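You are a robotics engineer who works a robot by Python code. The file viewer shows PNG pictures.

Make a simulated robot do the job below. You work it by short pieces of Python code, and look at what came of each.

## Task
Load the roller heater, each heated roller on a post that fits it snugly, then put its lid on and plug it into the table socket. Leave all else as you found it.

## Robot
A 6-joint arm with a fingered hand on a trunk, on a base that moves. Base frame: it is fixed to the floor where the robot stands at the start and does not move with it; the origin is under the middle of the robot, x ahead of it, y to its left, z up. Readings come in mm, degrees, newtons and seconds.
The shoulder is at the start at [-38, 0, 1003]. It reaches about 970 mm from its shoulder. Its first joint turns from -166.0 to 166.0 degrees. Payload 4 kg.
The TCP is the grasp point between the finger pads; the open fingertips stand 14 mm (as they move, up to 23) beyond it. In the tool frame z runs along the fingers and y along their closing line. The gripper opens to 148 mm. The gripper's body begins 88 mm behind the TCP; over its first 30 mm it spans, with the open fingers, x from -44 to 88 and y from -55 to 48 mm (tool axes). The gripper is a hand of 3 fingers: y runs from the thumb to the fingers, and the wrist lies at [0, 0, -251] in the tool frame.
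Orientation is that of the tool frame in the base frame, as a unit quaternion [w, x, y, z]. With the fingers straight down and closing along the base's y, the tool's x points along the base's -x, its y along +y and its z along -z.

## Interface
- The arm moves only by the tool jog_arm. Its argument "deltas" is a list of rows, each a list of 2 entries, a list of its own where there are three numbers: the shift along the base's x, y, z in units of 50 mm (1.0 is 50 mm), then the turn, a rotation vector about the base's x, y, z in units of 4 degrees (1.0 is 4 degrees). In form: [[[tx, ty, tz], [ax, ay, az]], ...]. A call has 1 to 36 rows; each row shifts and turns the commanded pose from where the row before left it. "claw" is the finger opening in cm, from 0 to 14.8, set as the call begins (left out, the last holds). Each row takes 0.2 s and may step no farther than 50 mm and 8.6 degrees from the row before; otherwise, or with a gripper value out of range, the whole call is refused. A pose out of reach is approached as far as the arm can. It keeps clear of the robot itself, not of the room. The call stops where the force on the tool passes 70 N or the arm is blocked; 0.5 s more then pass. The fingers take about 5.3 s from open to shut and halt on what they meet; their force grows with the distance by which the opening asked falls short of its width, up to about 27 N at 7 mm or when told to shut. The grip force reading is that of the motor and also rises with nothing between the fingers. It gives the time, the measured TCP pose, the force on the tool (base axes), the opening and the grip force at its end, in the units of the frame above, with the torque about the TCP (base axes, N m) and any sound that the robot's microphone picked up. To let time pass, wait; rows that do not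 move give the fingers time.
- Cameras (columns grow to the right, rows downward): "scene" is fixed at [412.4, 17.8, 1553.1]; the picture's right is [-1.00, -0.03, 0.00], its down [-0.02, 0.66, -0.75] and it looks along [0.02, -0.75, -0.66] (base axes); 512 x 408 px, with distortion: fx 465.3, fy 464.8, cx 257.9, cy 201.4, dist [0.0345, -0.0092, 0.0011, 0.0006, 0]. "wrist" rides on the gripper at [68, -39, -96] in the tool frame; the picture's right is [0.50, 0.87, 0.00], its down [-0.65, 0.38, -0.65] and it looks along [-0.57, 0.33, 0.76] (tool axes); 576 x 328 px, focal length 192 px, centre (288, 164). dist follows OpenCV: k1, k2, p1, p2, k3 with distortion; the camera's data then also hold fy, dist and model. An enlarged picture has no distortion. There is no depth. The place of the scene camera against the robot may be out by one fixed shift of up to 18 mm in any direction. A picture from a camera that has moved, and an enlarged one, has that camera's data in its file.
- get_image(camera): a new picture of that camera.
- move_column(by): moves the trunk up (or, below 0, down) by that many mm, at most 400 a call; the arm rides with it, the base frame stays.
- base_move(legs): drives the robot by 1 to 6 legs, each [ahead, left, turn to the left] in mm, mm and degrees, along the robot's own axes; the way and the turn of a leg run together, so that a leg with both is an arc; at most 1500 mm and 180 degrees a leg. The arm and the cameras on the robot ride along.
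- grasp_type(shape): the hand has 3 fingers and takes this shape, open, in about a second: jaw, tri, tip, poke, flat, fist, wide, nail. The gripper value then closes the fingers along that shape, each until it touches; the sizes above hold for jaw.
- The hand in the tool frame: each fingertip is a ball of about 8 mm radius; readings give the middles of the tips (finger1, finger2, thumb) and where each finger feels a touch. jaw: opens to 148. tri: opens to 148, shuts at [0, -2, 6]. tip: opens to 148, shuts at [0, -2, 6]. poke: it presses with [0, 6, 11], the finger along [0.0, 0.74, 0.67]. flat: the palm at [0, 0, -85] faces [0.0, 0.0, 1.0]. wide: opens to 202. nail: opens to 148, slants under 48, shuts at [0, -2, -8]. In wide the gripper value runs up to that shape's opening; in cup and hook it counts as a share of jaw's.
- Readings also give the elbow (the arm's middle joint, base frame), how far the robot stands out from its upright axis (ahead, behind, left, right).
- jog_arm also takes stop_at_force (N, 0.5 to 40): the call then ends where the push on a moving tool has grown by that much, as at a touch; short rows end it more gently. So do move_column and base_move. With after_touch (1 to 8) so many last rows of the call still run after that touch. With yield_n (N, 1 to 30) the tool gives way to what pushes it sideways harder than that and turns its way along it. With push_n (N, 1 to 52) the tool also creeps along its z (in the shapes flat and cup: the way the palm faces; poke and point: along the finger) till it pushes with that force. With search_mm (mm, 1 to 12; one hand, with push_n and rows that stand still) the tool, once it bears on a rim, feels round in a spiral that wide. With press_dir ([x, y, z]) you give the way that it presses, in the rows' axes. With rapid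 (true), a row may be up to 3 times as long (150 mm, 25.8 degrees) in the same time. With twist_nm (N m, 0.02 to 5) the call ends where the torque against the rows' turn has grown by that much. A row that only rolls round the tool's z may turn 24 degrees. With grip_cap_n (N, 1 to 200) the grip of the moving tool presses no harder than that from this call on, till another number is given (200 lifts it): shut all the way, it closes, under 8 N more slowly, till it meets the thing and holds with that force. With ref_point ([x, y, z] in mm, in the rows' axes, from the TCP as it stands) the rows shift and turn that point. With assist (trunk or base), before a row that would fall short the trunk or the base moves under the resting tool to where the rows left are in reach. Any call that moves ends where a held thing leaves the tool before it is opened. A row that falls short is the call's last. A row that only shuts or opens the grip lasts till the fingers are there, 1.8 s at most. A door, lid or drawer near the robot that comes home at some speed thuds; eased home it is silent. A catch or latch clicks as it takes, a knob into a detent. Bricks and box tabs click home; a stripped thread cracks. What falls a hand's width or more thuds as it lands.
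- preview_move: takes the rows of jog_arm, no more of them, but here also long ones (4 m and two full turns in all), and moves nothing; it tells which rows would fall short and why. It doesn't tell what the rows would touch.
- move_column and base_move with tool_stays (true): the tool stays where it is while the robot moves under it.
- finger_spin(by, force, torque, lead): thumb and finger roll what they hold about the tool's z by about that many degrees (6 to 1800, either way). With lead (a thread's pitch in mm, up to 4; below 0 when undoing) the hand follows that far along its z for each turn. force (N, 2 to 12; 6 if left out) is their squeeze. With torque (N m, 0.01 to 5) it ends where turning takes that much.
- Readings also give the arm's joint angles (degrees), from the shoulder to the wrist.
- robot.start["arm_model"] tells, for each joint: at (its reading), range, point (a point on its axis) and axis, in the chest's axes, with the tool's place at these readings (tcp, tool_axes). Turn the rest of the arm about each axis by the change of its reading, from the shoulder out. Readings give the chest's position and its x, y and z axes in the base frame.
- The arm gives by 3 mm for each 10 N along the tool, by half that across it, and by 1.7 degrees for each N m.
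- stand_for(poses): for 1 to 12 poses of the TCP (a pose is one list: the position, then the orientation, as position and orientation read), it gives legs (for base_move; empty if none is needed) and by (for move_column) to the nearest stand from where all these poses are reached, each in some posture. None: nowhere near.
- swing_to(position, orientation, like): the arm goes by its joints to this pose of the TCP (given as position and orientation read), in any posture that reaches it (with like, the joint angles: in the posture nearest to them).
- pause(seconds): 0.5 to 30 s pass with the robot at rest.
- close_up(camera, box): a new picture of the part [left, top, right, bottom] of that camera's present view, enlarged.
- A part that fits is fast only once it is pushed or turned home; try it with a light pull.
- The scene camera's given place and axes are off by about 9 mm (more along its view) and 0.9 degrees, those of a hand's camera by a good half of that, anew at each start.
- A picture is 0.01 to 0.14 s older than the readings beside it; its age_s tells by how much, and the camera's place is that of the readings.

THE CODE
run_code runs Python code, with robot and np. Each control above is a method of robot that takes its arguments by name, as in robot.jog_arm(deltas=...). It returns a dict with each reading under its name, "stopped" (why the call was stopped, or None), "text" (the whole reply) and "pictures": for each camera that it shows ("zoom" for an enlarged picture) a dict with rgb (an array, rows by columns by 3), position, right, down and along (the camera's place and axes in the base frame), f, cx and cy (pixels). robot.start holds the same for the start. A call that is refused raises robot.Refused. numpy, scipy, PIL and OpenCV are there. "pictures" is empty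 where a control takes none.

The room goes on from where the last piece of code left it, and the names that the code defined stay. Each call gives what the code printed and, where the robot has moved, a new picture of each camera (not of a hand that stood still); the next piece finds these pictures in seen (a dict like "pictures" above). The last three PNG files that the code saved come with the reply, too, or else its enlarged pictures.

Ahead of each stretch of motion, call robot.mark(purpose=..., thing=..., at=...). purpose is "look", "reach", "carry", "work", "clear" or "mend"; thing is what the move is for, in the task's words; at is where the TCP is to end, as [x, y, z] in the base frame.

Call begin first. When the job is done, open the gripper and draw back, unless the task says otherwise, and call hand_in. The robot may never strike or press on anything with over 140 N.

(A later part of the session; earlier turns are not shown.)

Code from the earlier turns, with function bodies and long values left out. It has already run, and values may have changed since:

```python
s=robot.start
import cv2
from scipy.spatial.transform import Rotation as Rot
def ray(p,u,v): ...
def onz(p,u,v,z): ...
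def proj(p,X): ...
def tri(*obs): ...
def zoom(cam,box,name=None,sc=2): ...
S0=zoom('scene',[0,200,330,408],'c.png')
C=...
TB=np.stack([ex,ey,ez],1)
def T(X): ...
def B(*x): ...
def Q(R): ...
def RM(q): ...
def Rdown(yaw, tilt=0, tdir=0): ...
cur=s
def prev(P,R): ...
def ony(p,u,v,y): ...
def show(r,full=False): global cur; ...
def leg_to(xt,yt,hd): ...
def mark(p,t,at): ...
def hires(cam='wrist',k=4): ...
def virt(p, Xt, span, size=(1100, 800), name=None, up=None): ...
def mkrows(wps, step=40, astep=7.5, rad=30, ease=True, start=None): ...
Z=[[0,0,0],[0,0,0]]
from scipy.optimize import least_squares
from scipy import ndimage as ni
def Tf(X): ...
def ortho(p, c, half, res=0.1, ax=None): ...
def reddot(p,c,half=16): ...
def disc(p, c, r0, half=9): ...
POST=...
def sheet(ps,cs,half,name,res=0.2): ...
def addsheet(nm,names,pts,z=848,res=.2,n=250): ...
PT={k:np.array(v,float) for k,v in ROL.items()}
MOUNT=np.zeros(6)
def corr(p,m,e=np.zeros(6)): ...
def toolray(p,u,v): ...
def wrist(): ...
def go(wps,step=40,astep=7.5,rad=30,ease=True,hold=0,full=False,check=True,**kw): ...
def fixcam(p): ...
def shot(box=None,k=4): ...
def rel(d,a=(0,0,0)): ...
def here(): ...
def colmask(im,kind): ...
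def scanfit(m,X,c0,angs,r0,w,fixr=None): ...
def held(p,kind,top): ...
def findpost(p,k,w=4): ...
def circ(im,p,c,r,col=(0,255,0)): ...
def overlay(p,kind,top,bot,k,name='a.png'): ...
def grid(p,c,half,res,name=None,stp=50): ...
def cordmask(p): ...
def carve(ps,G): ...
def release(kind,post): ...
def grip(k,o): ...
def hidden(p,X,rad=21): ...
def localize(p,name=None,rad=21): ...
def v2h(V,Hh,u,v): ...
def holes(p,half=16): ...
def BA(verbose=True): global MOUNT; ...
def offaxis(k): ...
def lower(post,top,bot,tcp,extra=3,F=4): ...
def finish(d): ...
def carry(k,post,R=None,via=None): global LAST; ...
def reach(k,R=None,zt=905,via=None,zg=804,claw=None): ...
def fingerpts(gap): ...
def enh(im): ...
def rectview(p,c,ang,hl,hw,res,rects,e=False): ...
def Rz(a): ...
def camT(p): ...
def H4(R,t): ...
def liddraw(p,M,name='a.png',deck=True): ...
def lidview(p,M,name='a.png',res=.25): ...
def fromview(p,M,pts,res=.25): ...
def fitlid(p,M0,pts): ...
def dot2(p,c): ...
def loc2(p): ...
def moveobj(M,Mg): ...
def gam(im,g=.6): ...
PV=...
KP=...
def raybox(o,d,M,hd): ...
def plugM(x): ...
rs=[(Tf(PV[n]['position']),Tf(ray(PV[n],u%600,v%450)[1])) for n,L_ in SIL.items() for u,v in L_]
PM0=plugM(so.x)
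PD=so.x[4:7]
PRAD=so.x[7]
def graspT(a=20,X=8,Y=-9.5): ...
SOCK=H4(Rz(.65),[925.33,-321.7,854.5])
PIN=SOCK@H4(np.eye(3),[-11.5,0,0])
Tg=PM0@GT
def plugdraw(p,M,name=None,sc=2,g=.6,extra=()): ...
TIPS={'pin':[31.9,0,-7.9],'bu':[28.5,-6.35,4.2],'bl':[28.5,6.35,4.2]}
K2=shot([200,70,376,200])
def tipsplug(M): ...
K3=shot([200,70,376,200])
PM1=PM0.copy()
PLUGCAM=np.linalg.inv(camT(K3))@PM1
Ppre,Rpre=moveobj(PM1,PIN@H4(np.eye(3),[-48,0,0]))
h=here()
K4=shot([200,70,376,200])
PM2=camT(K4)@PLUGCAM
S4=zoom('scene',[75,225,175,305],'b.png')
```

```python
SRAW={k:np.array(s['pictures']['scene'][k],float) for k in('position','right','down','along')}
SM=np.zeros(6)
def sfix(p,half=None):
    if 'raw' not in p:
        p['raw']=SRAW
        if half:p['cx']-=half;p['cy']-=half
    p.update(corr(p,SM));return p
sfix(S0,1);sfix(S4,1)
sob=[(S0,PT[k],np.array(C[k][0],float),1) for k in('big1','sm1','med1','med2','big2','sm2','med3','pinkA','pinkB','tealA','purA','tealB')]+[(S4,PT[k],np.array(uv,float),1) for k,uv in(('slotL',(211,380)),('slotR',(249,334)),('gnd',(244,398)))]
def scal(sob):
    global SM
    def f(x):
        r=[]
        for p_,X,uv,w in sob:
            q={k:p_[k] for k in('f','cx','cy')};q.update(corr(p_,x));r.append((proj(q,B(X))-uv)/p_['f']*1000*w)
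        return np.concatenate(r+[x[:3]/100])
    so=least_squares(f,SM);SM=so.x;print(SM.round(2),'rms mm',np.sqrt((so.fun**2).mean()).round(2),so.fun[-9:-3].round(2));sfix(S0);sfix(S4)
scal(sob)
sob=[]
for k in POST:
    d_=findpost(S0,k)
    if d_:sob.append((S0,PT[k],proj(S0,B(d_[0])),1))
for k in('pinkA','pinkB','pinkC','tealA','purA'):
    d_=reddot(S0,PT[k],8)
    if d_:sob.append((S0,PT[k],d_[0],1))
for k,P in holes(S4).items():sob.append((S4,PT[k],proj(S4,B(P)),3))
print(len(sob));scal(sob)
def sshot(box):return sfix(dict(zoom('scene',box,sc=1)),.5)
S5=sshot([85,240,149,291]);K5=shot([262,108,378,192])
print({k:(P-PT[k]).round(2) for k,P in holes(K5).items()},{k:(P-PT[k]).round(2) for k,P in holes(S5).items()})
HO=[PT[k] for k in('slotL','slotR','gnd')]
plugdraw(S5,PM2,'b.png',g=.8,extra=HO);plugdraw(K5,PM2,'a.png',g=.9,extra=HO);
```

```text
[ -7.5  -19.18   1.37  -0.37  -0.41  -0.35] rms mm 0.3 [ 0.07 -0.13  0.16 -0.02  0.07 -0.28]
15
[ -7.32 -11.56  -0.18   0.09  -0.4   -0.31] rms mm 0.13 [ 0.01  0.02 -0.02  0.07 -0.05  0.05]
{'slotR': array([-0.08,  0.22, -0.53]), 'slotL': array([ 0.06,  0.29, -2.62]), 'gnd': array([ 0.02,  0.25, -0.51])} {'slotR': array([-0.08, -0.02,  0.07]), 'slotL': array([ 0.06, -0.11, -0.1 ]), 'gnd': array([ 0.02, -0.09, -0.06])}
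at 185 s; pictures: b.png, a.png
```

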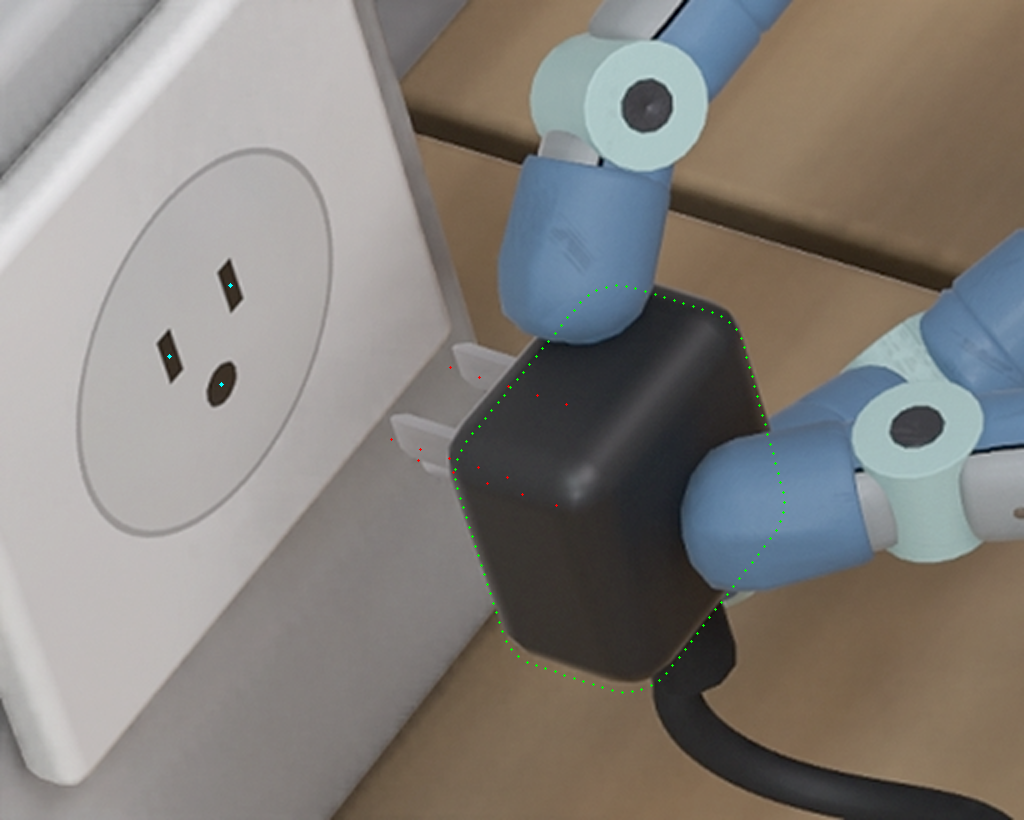

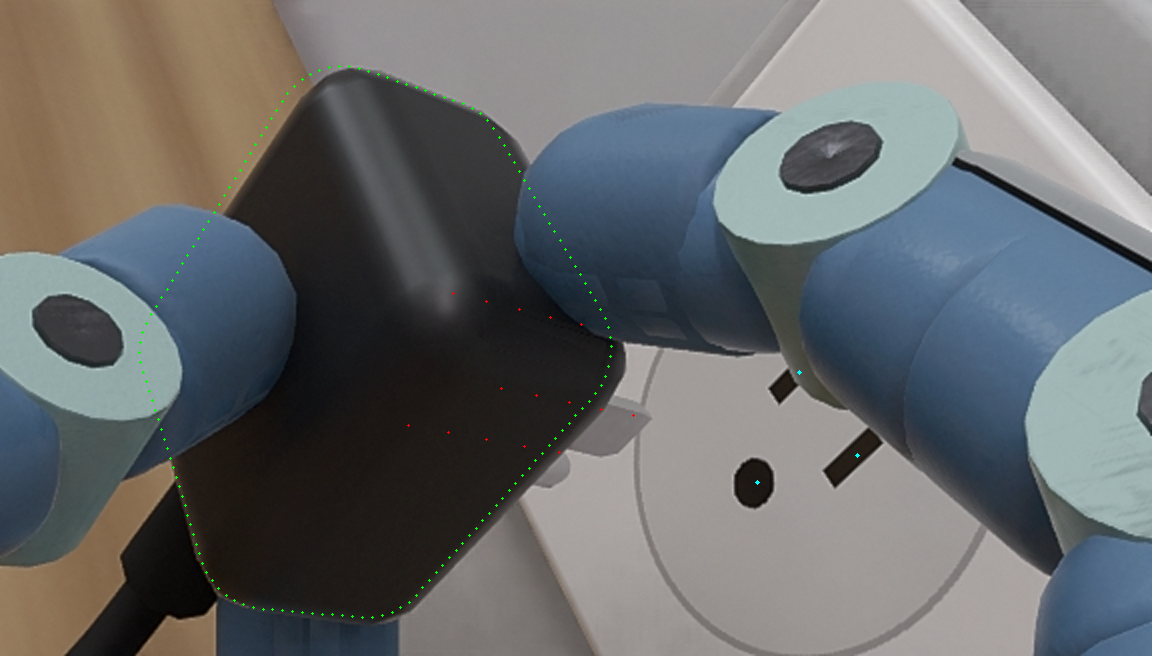

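```python
OB5={'S':dict(sil=[(500,386),(449,452),(475,540),(506,630),(560,665),(630,681),(690,630),(754,378),(735,320),(690,296)],kp={'bl':(397,436),'bu':(459,365)}),
'W':dict(sil=[(260,155),(300,97),(350,68),(430,93),(490,117),(520,155),(626,355),(540,472),(470,550),(370,623),(290,614),(188,530)],kp={'bu':(631,429),'pin':(568,473)})}
def r2(p,u,v):return Tf(ray(p,(u+.5)/2-.5,(v+.5)/2-.5)[1])
def perp(o,d,X):v=X-o;return v-(v@d)*d
def dM(M,x):return M@H4(Rot.from_rotvec(np.radians(x[3:6])).as_matrix(),x[:3])
hw=holes(K5);hw.pop('slotL')
kp0=[(k,Tf(PV[n]['position']),Tf(ray(PV[n],u%600,w%450)[1])) for k,v in KP.items() for n,(u,w) in v.items()]
def tipsof(t):return {'pin':[t[0],0,t[2]-11.9],'bu':[t[1],-6.35,t[2]],'bl':[t[1],6.35,t[2]]}
def f(x):
    M=dM(PM2,x[:6]);e=x[6:9];M0=plugM(x[9:13]);hd=x[13:16];rad=x[16];tp=tipsof(x[17:20]);r=[e/1.*.2]
    for nm,p_,o in(('S',S5,Tf(S5['position'])),('W',K5,Tf(K5['position'])+e)):
        r.append([raybox(o,r2(p_,*uv),M,hd-rad)-rad for uv in OB5[nm]['sil']])
        for k,uv in OB5[nm]['kp'].items():r.append(perp(o,r2(p_,*uv),(M@[*tp[k],1])[:3]))
    for k,P in hw.items():
        d=P-Tf(K5['position']);r.append(3*perp(Tf(K5['position'])+e,d/np.linalg.norm(d),PT[k]))
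    r.append([.7*(raybox(o,d,M0,hd-rad)-rad) for o,d in rs])
    for k,o,d in kp0:r.append(.7*perp(o,d,(M0@[*tp[k],1])[:3]))
    return np.concatenate(r)
x0=np.r_[np.zeros(9),759.86,-363.34,767.77,-.2,PD,PRAD,31.9,28.5,4.2]
def jac(f,h=.02):return lambda x:np.stack([(f(x+h*e)-f(x-h*e))/(2*h) for e in np.eye(len(x))],1)
so=least_squares(f,x0,jac=jac(f),max_nfev=15);x=so.x;np.set_printoptions(suppress=True);print(x.round(2),np.sqrt((so.fun**2).mean()).round(2))
PM3=dM(PM2,x[:6]);PD=x[13:16];PRAD=x[16];TIPS=tipsof(x[17:20]);K5['position']=K5['position']+B(x[6:9]);PLUGCAM=np.linalg.inv(camT(K5))@PM3
def report(M):
    D=np.linalg.inv(SOCK)@M;print('rot vs socket',np.degrees(Rot.from_matrix(D[:3,:3]).as_rotvec()).round(2),'face gap',round(-D[0,3]-PD[0],1))
    for k,hk in(('pin','gnd'),('bu','slotR'),('bl','slotL')):print(' ',k,(SOCK[:3,:3].T@((M@[*TIPS[k],1])[:3]-PT[hk])).round(2))
report(PM3)
plugdraw(S5,PM3,'b.png',g=.8,extra=HO);plugdraw(K5,PM3,'a.png',g=.9,extra=HO);
```

```text
Traceback (most recent call last):
  File "code58", line 22, in <module>
    so=least_squares(f,x0,jac=jac(f),max_nfev=15);x=so.x;np.set_printoptions(suppress=True);print(x.round(2),np.sqrt((so.fun**2).mean()).round(2))
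  File "code58", line 18, in f
    for k,o,d in kp0:r.append(.7*perp(o,d,(M0@[*tp[k],1])[:3]))
                                                ~~^^^
KeyError: 'rel'
at 185 s; pictures: none, as the robot has not moved
```

```python
kp0=[q for q in kp0 if q[0]!='rel']
so=least_squares(f,x0,jac=jac(f),max_nfev=15);x=so.x;np.set_printoptions(suppress=True);print(x.round(2),np.sqrt((so.fun**2).mean()).round(2))
PM3=dM(PM2,x[:6]);PD=x[13:16];PRAD=x[16];TIPS=tipsof(x[17:20]);K5['position']=K5['position']+B(x[6:9]);PLUGCAM=np.linalg.inv(camT(K5))@PM3
def report(M):
    D=np.linalg.inv(SOCK)@M;print('rot vs socket',np.degrees(Rot.from_matrix(D[:3,:3]).as_rotvec()).round(2),'face gap',round(-D[0,3]-PD[0],1))
    for k,hk in(('pin','gnd'),('bu','slotR'),('bl','slotL')):print(' ',k,(SOCK[:3,:3].T@((M@[*TIPS[k],1])[:3]-PT[hk])).round(2))
report(PM3)
plugdraw(S5,PM3,'b.png',g=.8,extra=HO);plugdraw(K5,PM3,'a.png',g=.9,extra=HO);
```

```text
[   0.51   -0.85    0.74   -0.34    2.27   -1.4     0.26   -0.05    0.35
  759.94 -363.37  767.78   -0.04   11.59   17.94   19.63    5.88   32.26
   28.22    3.94] 0.2
rot vs socket [-0.27  2.71 -1.8 ] face gap 49.5
  pin [-29.29  -0.68  -1.92]
  bu [-32.98  -0.52  -1.71]
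  bl [-32.59  -0.48  -1.75]
at 185 s; pictures: b.png, a.png
```

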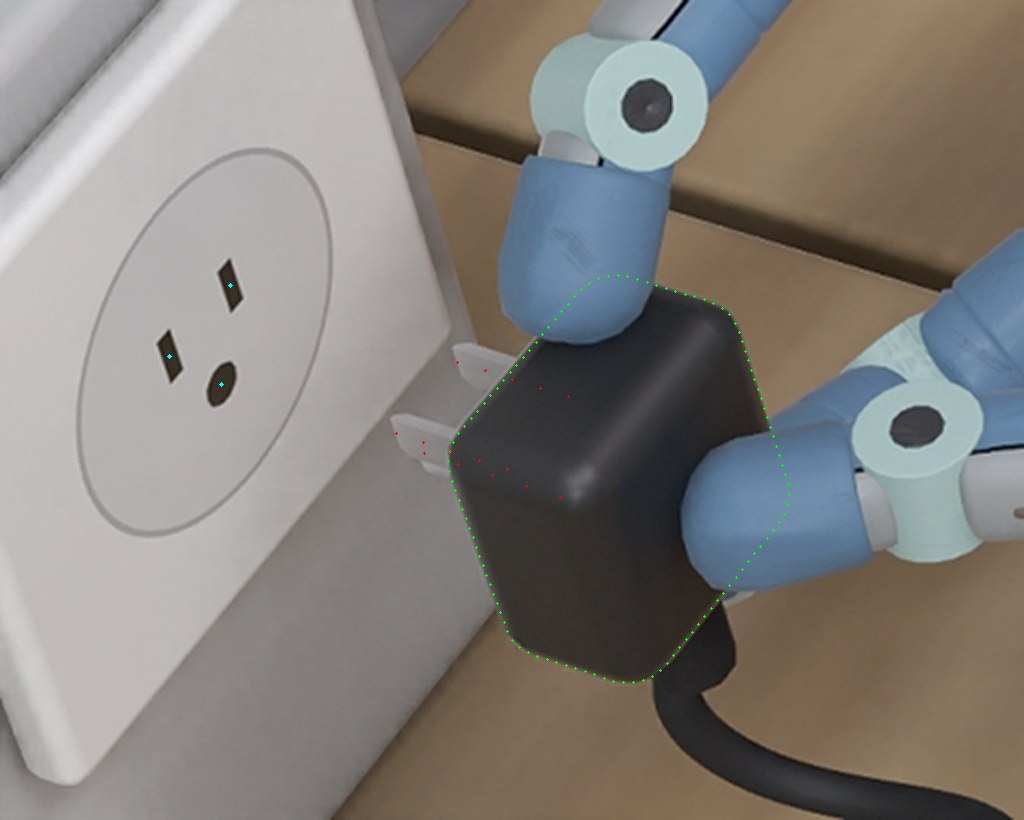

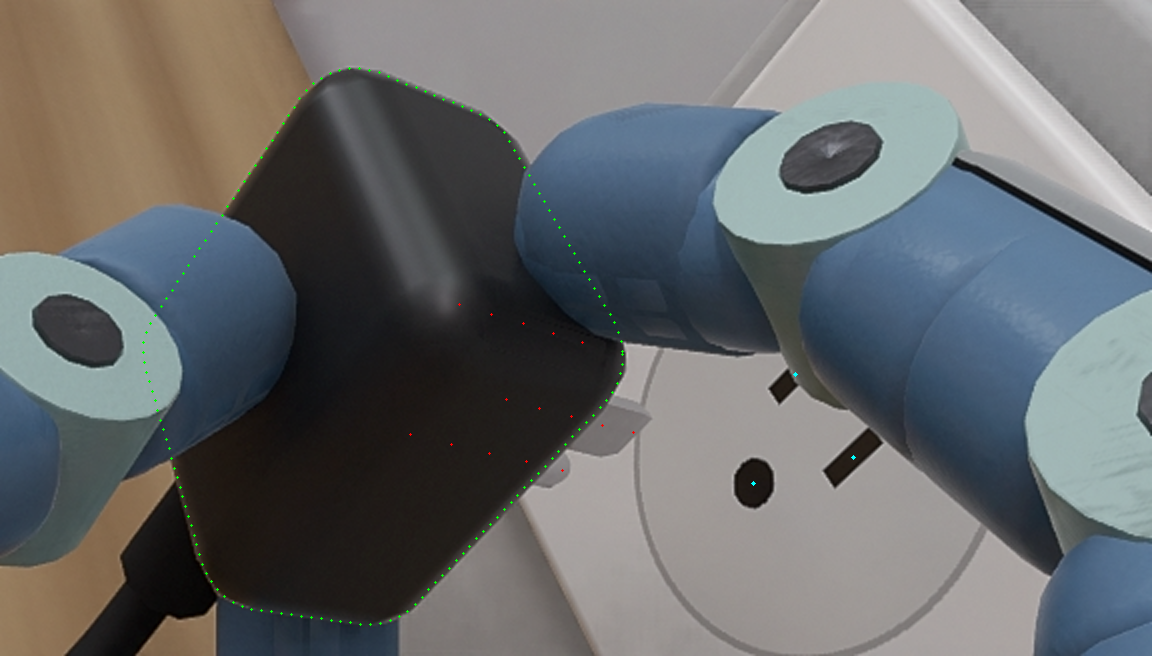

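```python
PIN=SOCK@H4(np.eye(3),[-PD[0],0,0])
P,R=moveobj(PM3,PIN@H4(np.eye(3),[-24.5,0,0]));Pend,_=moveobj(PM3,PIN)
mark('work','plug',Pend)
go([(P,R)],step=7,astep=1.5)
def edgepts(p,M):
    # plug outline found near the model's outline
    rng=np.random.default_rng(0);n=rng.normal(size=(6000,3));n/=np.linalg.norm(n,axis=1)[:,None];P=np.sign(n)*(PD-PRAD)+n*PRAD
    im=p['rgb'].astype(float);g=im.mean(2);uv=proj(p,(P@M[:3,:3].T+M[:3,3])@TB.T);hull=cv2.convexHull(uv.astype(np.float32))[:,0];c=hull.mean(0)
    hull=np.vstack([hull,hull[:1]]);S=np.r_[0,np.cumsum(np.linalg.norm(np.diff(hull,axis=0),axis=1))];at=lambda t:np.array([np.interp(t%S[-1],S,hull[:,k]) for k in(0,1)]);out=[]
    for t in np.arange(0,S[-1],9):
        q=at(t);d=at(t+2)-at(t-2);nn=np.array([d[1],-d[0]])/np.linalg.norm(d);nn*=np.sign(nn@(q-c));ts=np.arange(-22,22,.25);L=q+ts[:,None]*nn
        v=ni.map_coordinates(g,L.T[::-1],order=1);j=np.argmax(v>85)
        if v[0]<70 and 0<j<len(ts)-14:
            o=im[int(L[j+12,1]),int(L[j+12,0])]
            if o[0]>=o[2]-3 and o.mean()>100:out.append(L[j])
    return out
def refit(M0,usehole=('gnd',)):
    Sx=sshot([75,236,139,287]);Kx=shot([262,108,378,192]);M=camT(Kx)@PLUGCAM;hw={k:P for k,P in holes(Kx).items() if k in usehole};print({k:(P-PT[k]).round(2) for k,P in hw.items()})
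    for it in range(2):
        ds=[Tf(ray(Sx,*uv)[1]) for uv in edgepts(Sx,M)];dw=[Tf(ray(Kx,*uv)[1]) for uv in edgepts(Kx,M)];oS=Tf(Sx['position']);oW=Tf(Kx['position'])
        if it==0:dh={k:(P-oW)/np.linalg.norm(P-oW) for k,P in hw.items()}
        def f(x):
            Mx=dM(M,x[:6]);e=x[6:9]
            r=[e*.15,x[3:6]*.1,(Mx[:3,3]-M[:3,3]-e)*.5,[.5*(raybox(oS,d,Mx,PD-PRAD)-PRAD-x[9]) for d in ds],[.5*(raybox(oW+e,d,Mx,PD-PRAD)-PRAD-x[10]) for d in dw]]
            for k,d in dh.items():r.append(2*perp(oW+e,d,PT[k]))
            return np.concatenate(r)
        so=least_squares(f,np.zeros(11),jac=jac(f),max_nfev=10,loss='soft_l1',f_scale=.2);M=dM(M,so.x[:6]);Kx['position']=Kx['position']+B(so.x[6:9]);print(len(ds),len(dw),so.x.round(2),np.sqrt((so.fun**2).mean()).round(2))
    report(M);plugdraw(Sx,M,'b.png',g=.8,extra=HO);plugdraw(Kx,M,'a.png',g=.9,extra=HO);return M,Sx,Kx
PM4,S6,K6=refit(PM3,())
```

```text
t 186.1 stop None T [ 878.5 -331.6  854.8] yaw -18.0 z [0.307 0.951 0.027] F [-1.1  0.4 -1.3] M [-0.03  0.05 -0.02] gap 26.9 gf 15.3
   tips [[23.9, 15.4, 5.1], [-26.0, 14.5, 4.7], [-0.1, -10.3, 4.9]] J [33.2, 69.9, 0.0, 49.6, 86.6, 106.0, -42.2] {'touch': [[19.6, 14.8, 5.4], [-20.9, 15.1, 6.0], [0.4, -5.4, 5.9]], "joints allow a turn about the tool's z of": [210.0, -130.0], 'stops so far': 1}
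   here [ 878.7 -331.5  854.1] err [-0.6 -0.3 -0.9]
{}
14 29 [-0.26 -0.93  0.08  0.89  0.29 -2.06 -0.03 -0.74  0.43  1.28  0.35] 0.15
13 33 [-0.04 -0.09 -0.02  0.15 -0.42 -0.74 -0.03 -0.03  0.01  1.32  0.37] 0.16
rot vs socket [ 1.08 -0.25 -2.77] face gap 25.8
  pin [-5.16 -2.48 -1.14]
  bu [-9.58 -2.51 -1.29]
  bl [-8.97 -2.48 -1.02]
at 186 s; pictures: scene, wrist, b.png, a.png
```

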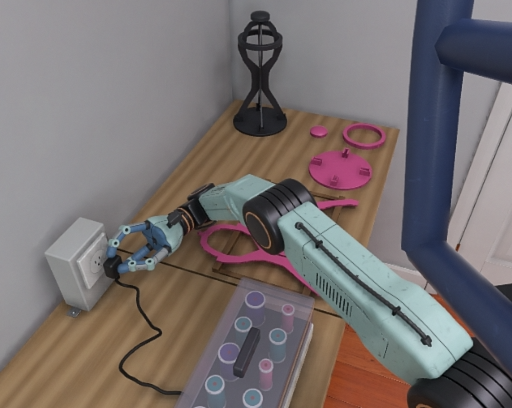

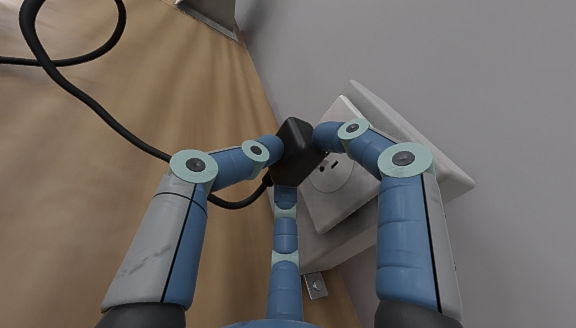

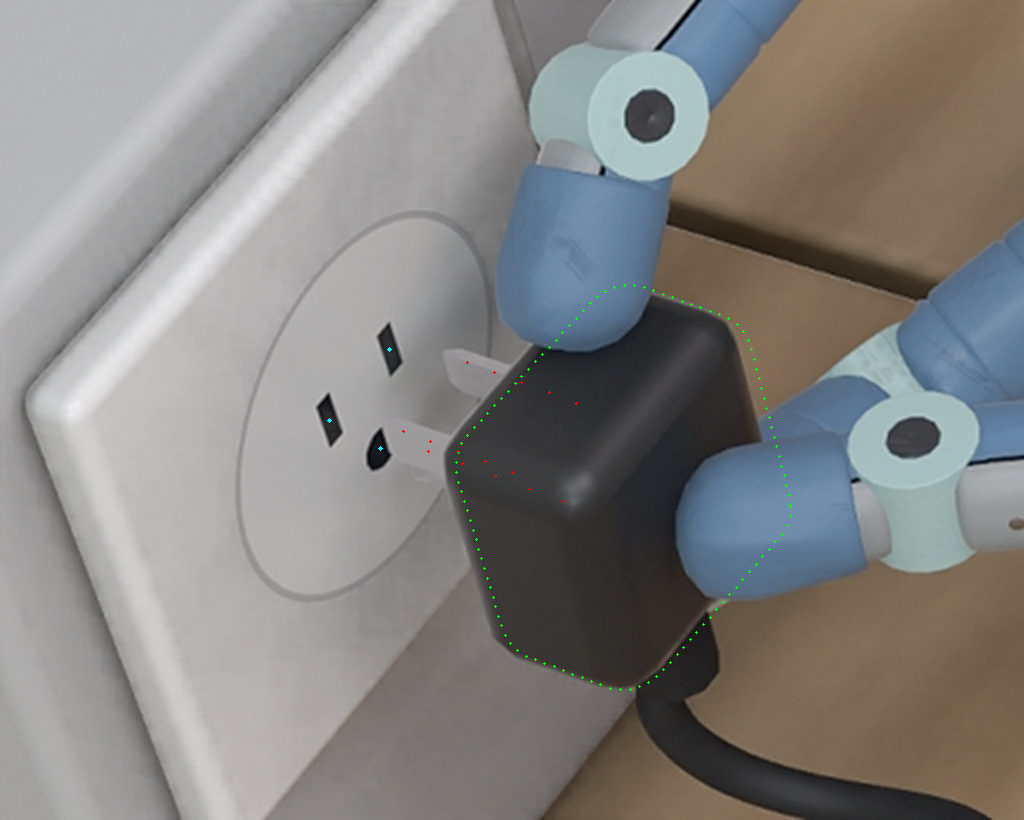

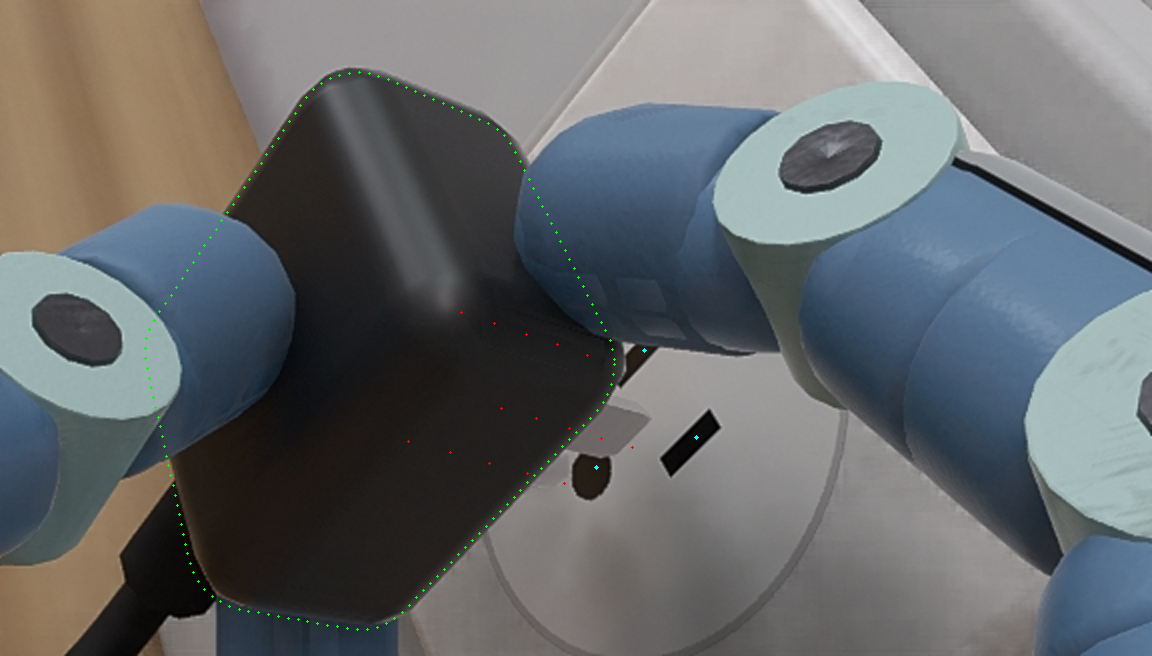

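```python
def shiftfit(Kx,Sx,wh,sil,kp):
    Kx.update(corr(Kx,MOUNT));M=camT(Kx)@PLUGCAM;oW=Tf(Kx['position']);oS=Tf(Sx['position'])
    def f(e):
        Mx=M.copy();Mx[:3,3]+=e;r=[e*.05,[raybox(oS,r2(Sx,*uv),Mx,PD-PRAD)-PRAD for uv in sil]]
        for k,uv in kp.items():r.append(2*perp(oS,r2(Sx,*uv),(Mx@[*TIPS[k],1])[:3]))
        for k,uv in wh.items():r.append(2*perp(oW+e,r2(Kx,*uv),PT[k]))
        return np.concatenate(r)
    so=least_squares(f,np.zeros(3),jac=jac(f));M[:3,3]+=so.x;Kx['position']=Kx['position']+B(so.x);print(so.x.round(2),np.sqrt((so.fun**2).mean()).round(2))
    report(M);plugdraw(Sx,M,'b.png',g=.8,extra=HO);plugdraw(Kx,M,'a.png',g=.9,extra=HO);return M
PM4=shiftfit(K6,S6,{'slotR':(690,443),'gnd':(591,474)},[(500,385),(444,462),(468,550),(494,637),(560,674),(625,689),(680,640),(748,385),(730,330),(685,302)],{'bu':(449.5,370.5)})
```

```text
[ 0.53 -0.09  0.84] 0.28
rot vs socket [ 0.04 -0.12  0.03] face gap 25.0
  pin [-4.31 -0.12 -0.42]
  bu [-8.39 -0.15 -0.44]
  bl [-8.4 -0.1 -0.4]
at 186 s; pictures: b.png, a.png
```

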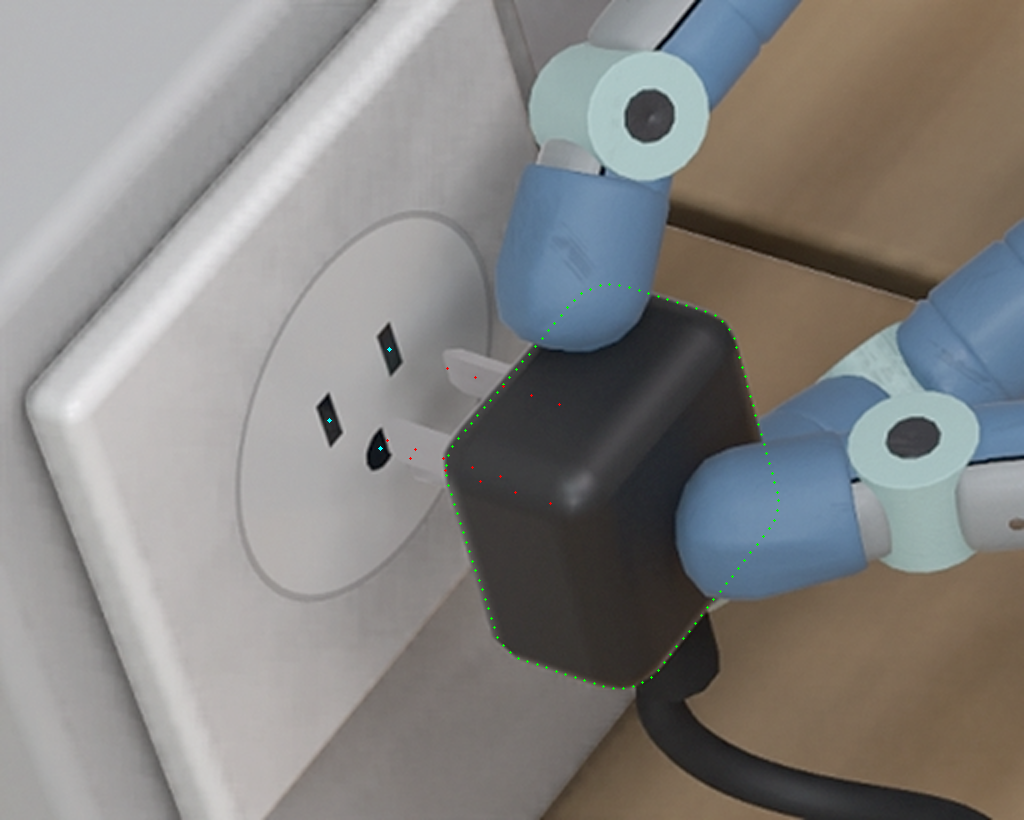

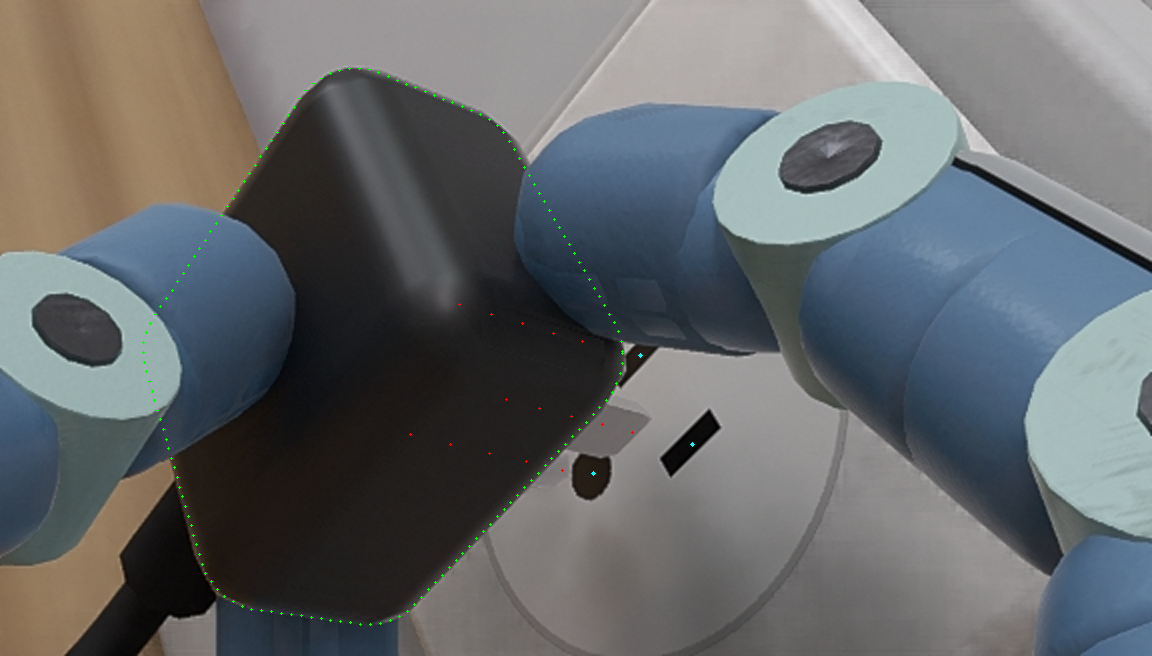

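```python
nx=SOCK[:3,0];h0=here()
r=show(robot.jog_arm(deltas=[rel(nx*2+[0,.1,.4])]+[rel(nx*2)]*13,stop_at_force=14),True)
print('went',(here()-h0).round(1))
S7=sshot([75,236,139,287]);K7=shot([262,108,378,192]);PM5=camT(K7)@PLUGCAM;report(PM5);plugdraw(S7,PIN,'b.png',g=.8);plugdraw(K7,PM5,'a.png',g=.9,extra=HO);
```

```text
t 189.3 stop stopped in row 13: the force on the tool changed by as much as was asked; the commanded pose now lies on the row's line, as far along as the tool got T [ 898.2 -331.   855.5] yaw -17.4 z [0.298 0.954 0.022] F [-6.8 -0.3 -0.3] M [-0.04  0.14  0.02] gap 26.3 gf 15.0
   tips [[24.0, 13.5, 4.7], [-26.2, 12.4, 5.2], [-0.7, -11.4, 5.2]] J [32.4, 74.1, 0.0, 39.6, 88.3, 105.6, -35.8] {'touch': [[18.4, 11.7, 4.5], [-21.4, 11.7, 5.0], [0.0, -6.9, 7.4]], "joints allow a turn about the tool's z of": [200.0, -130.0], 'stops so far': 1, 'stopped in row 13': "the force on the tool changed by as much as was asked; the commanded pose now lies on the row's line, as far along as the tool got"}
t: 189.3
position: [739.0, -608.5, 855.5]
orientation: [-0.312, 0.62, 0.323, 0.643]
ft_force: [-6.5, 2.0, -0.3]
ft_torque: [0.01, 0.14, 0.02]
finger_gap: 26.3
gripper_force: 15.0
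shape: jaw
fingertips: [[24.0, 13.5, 4.7], [-26.2, 12.4, 5.2], [-0.7, -11.4, 5.2]]
touch: [[18.4, 11.7, 4.5], [-21.4, 11.7, 5.0], [0.0, -6.9, 7.4]]
joint angles: [32.4, 74.1, 0.0, 39.6, 88.3, 105.6, -35.8]
elbow: [408.6, -558.8, 1004.1]
joints allow a turn about the tool's z of: [200.0, -130.0]
trunk travel left (down, up): [-152.0, 164.0]
robot x, y, heading: [200.5, -279.6, -18.9]
stands out: [644.0, 316.0, 361.0, 430.0]
chest position: [139.1, -258.5, 1009.4]
chest axes: [[0.9285, -0.3162, -0.1947], [0.3224, 0.9466, 0.0], [0.1843, -0.0628, 0.9809]]
stops so far: 1
stopped in row 13: the force on the tool changed by as much as was asked; the commanded pose now lies on the row's line, as far along as the tool got
went [19.5  0.4  1.2]
rot vs socket [0.03 0.48 0.2 ] face gap 5.6
  pin [15.06 -0.37  0.37]
  bu [11.12 -0.41  0.39]
  bl [11.07 -0.36  0.43]
at 189 s; pictures: scene, wrist, b.png, a.png
```

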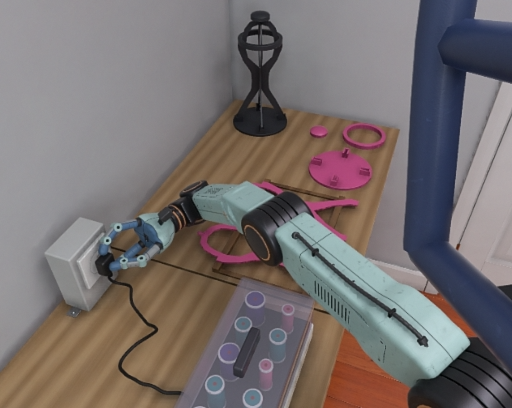

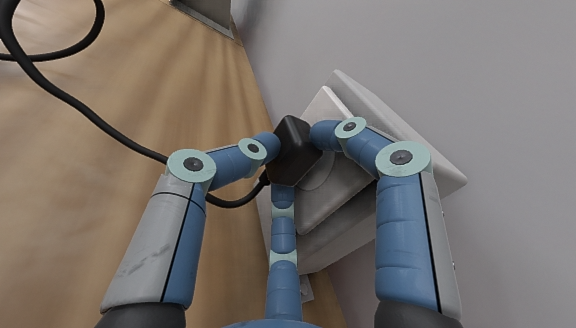

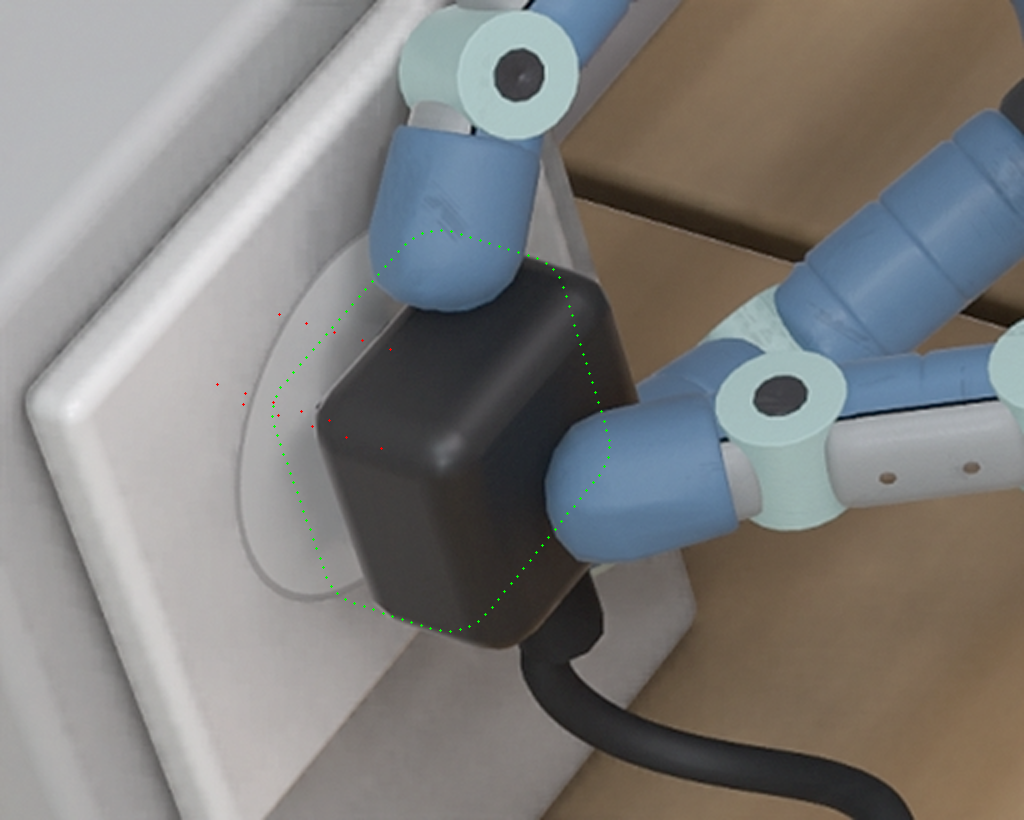

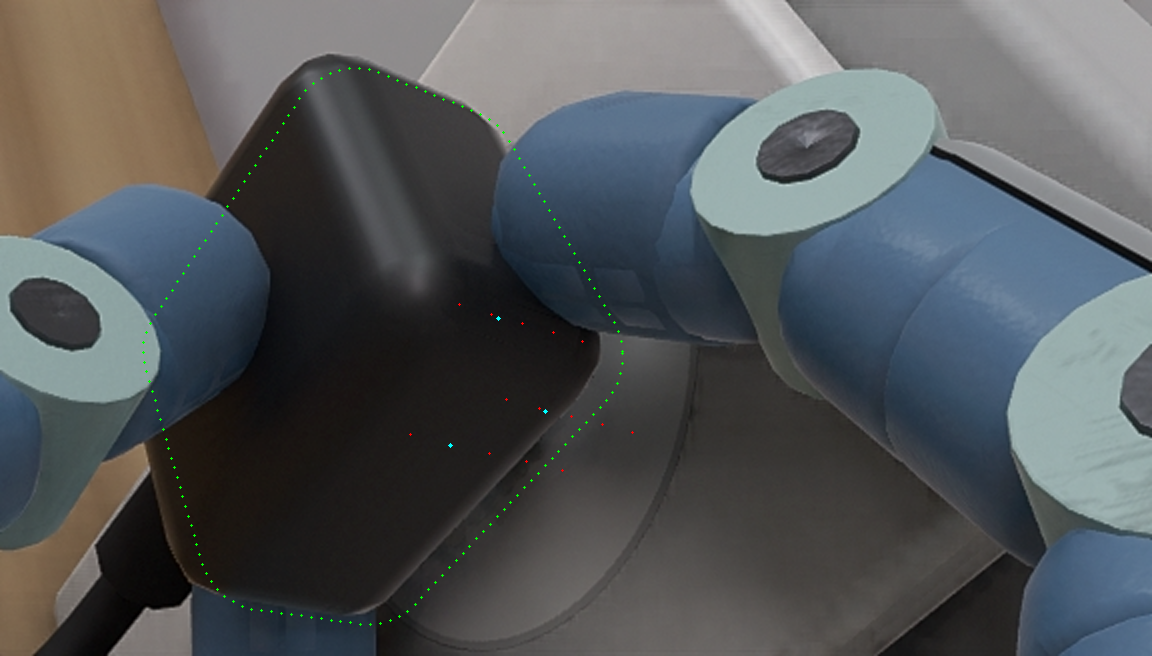

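```python
h1=here()
r=show(robot.jog_arm(deltas=[rel(nx*1.8)]*11,stop_at_force=26,grip_cap_n=22))
print('went',(here()-h1).round(1))
S8=sshot([75,236,139,287]);K8=shot([240,95,378,200]);plugdraw(S8,PIN,'b.png',g=.8);plugdraw(K8,PIN,'a.png',g=.7,extra=HO);print(tipsplug(PIN))
```

```text
t 191.7 stop stopped in row 10: the force on the tool changed by as much as was asked; the commanded pose now lies on the row's line, as far along as the tool got T [ 902.  -332.2  855.4] yaw -17.3 z [0.297 0.955 0.019] F [-13.6  -0.9   1.1] M [-0.12  0.21  0.05] gap 26.0 gf 21.7
   tips [[23.5, 8.5, 5.2], [-26.2, 6.5, 4.6], [-0.7, -15.7, 6.1]] J [32.2, 75.6, 0.0, 36.1, 88.6, 105.6, -33.7] {'touch': [[18.7, 8.6, 5.5], [-21.4, 7.3, 5.4], [0.3, -10.8, 7.1]], "joints allow a turn about the tool's z of": [200.0, -130.0], 'stops so far': 1, 'stopped in row 10': "the force on the tool changed by as much as was asked; the commanded pose now lies on the row's line, as far along as the tool got"}
went [ 4.2 -1.2  0. ]
[[-2.5, -8.2, 24.7], [-3.0, -7.7, -25.0], [-24.4, 0.4, -0.1]]
at 192 s; pictures: scene, wrist, b.png, a.png
```

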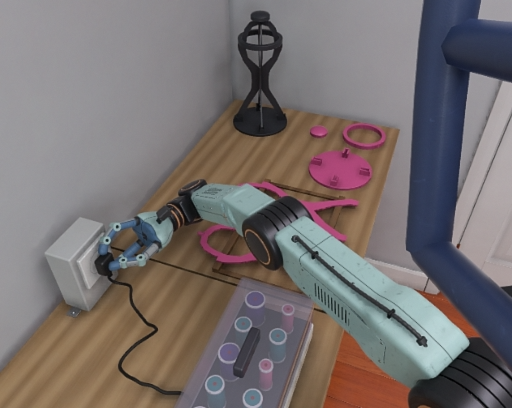

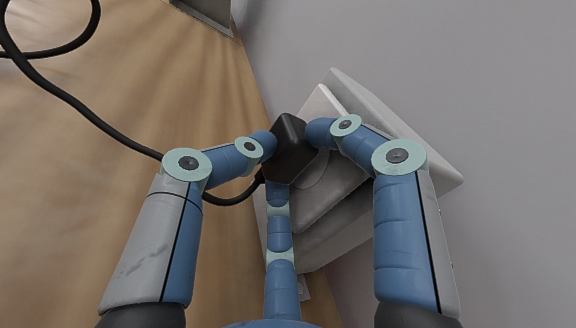

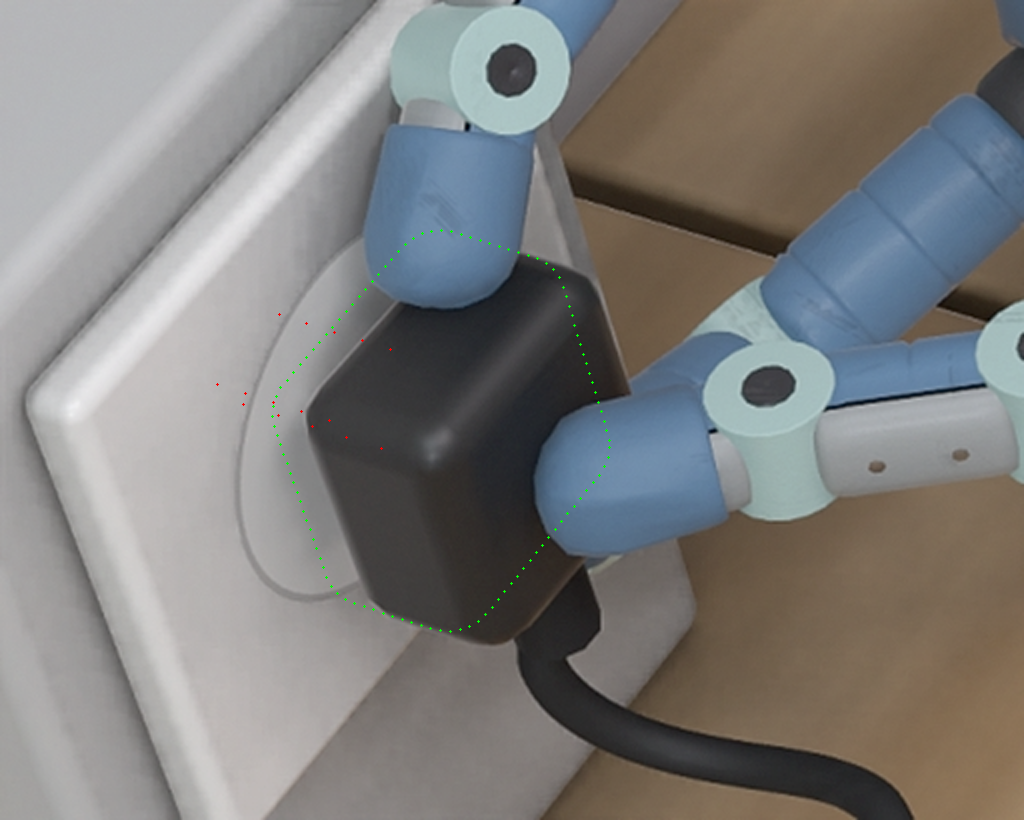

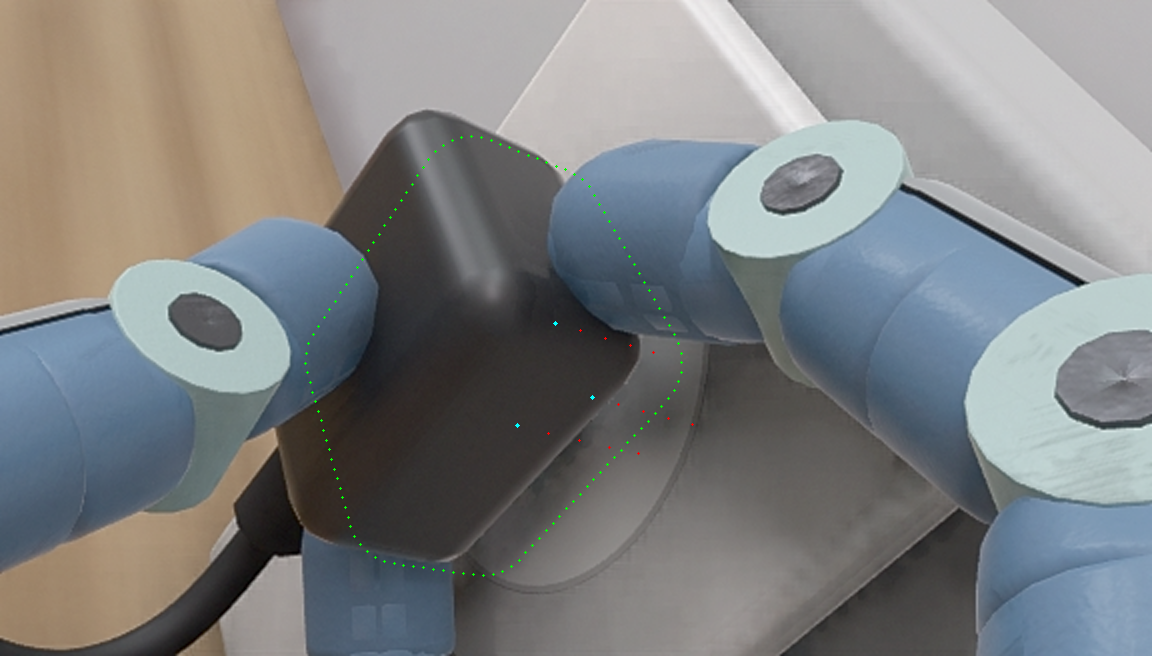

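```python
Rc_=TB.T@RM(cur['orientation']);pt,yw=np.radians([18,12]);zn=np.array([np.cos(pt)*np.cos(yw),np.cos(pt)*np.sin(yw),-np.sin(pt)])
w=np.cross(Rc_[:,2],zn);Rp=Rot.from_rotvec(w/np.linalg.norm(w)*np.arccos(Rc_[:,2]@zn)).as_matrix()@Rc_
tp=np.array([[7,4,6],[-7,4,6],[0,-8,6]])@Rp.T;print(Rp.round(2),tp.round(1))
cen=(2*tp[tp[:,0].argmax()]+tp.sum(0))/5
Ptouch=np.array([896.6-8-tp[:,0].max(),-322-cen[1],854.5-cen[2]]);print(Ptouch,'wrist',Ptouch-251*zn)
h=here();A1=h+[-10,0,0]+[-14,-22,0]
wps=[([862,-347,h[2]+1],TB@Rot.from_rotvec(w/np.linalg.norm(w)*.35).as_matrix()@Rc_),(Ptouch-[12,0,0],TB@Rp),(Ptouch-[4,0,0],None)]
t=robot.preview_move(deltas=mkrows([(A1,None)]+wps+[(Ptouch+[25,0,0],None)],step=20,astep=6))['text'];print(t)
assert t.startswith('every')
mark('clear','plug',A1)
show(robot.jog_arm(deltas=[rel([-5,0,0]),rel([-5,0,0]),rel([-1,0,0]),rel([-3,-4,0]),rel([-5,-9,0]),rel([-5,-9,0])],claw=5.4))
S9=sshot([75,236,139,287]);plugdraw(S9,PIN,'b.png',g=.8);
```

```text
[[ 0.25  0.26  0.93]
 [ 0.26 -0.95  0.2 ]
 [ 0.93  0.19 -0.31]] [[ 8.4 -0.8  5.4]
 [ 4.9 -4.4 -7.6]
 [ 3.5  8.7 -3.4]]
[ 880.18087315 -322.4019739   853.43923637] wrist [ 646.68218711 -372.03365176  931.00250196]
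every row is in reach
fingertips at the last pose, as now bent (base frame): [[766.0, -609.0, 876.0], [750.0, -616.0, 829.0], [760.0, -590.0, 848.0]]
t 193.4 stop None T [ 883.9 -354.   854.3] yaw -17.6 z [0.302 0.953 0.026] F [-0.   0.6 -0.2] M [-0.02 -0.01  0.01] gap 54.0 gf 0.0
   tips [[29.4, 17.3, 5.6], [-31.0, 18.2, 6.0], [-0.7, -35.3, 5.7]] J [34.5, 74.4, 0.0, 39.8, 87.5, 107.6, -36.9] {"joints allow a turn about the tool's z of": [210.0, -130.0], 'stops so far': 1}
at 193 s; pictures: scene, wrist, b.png
```

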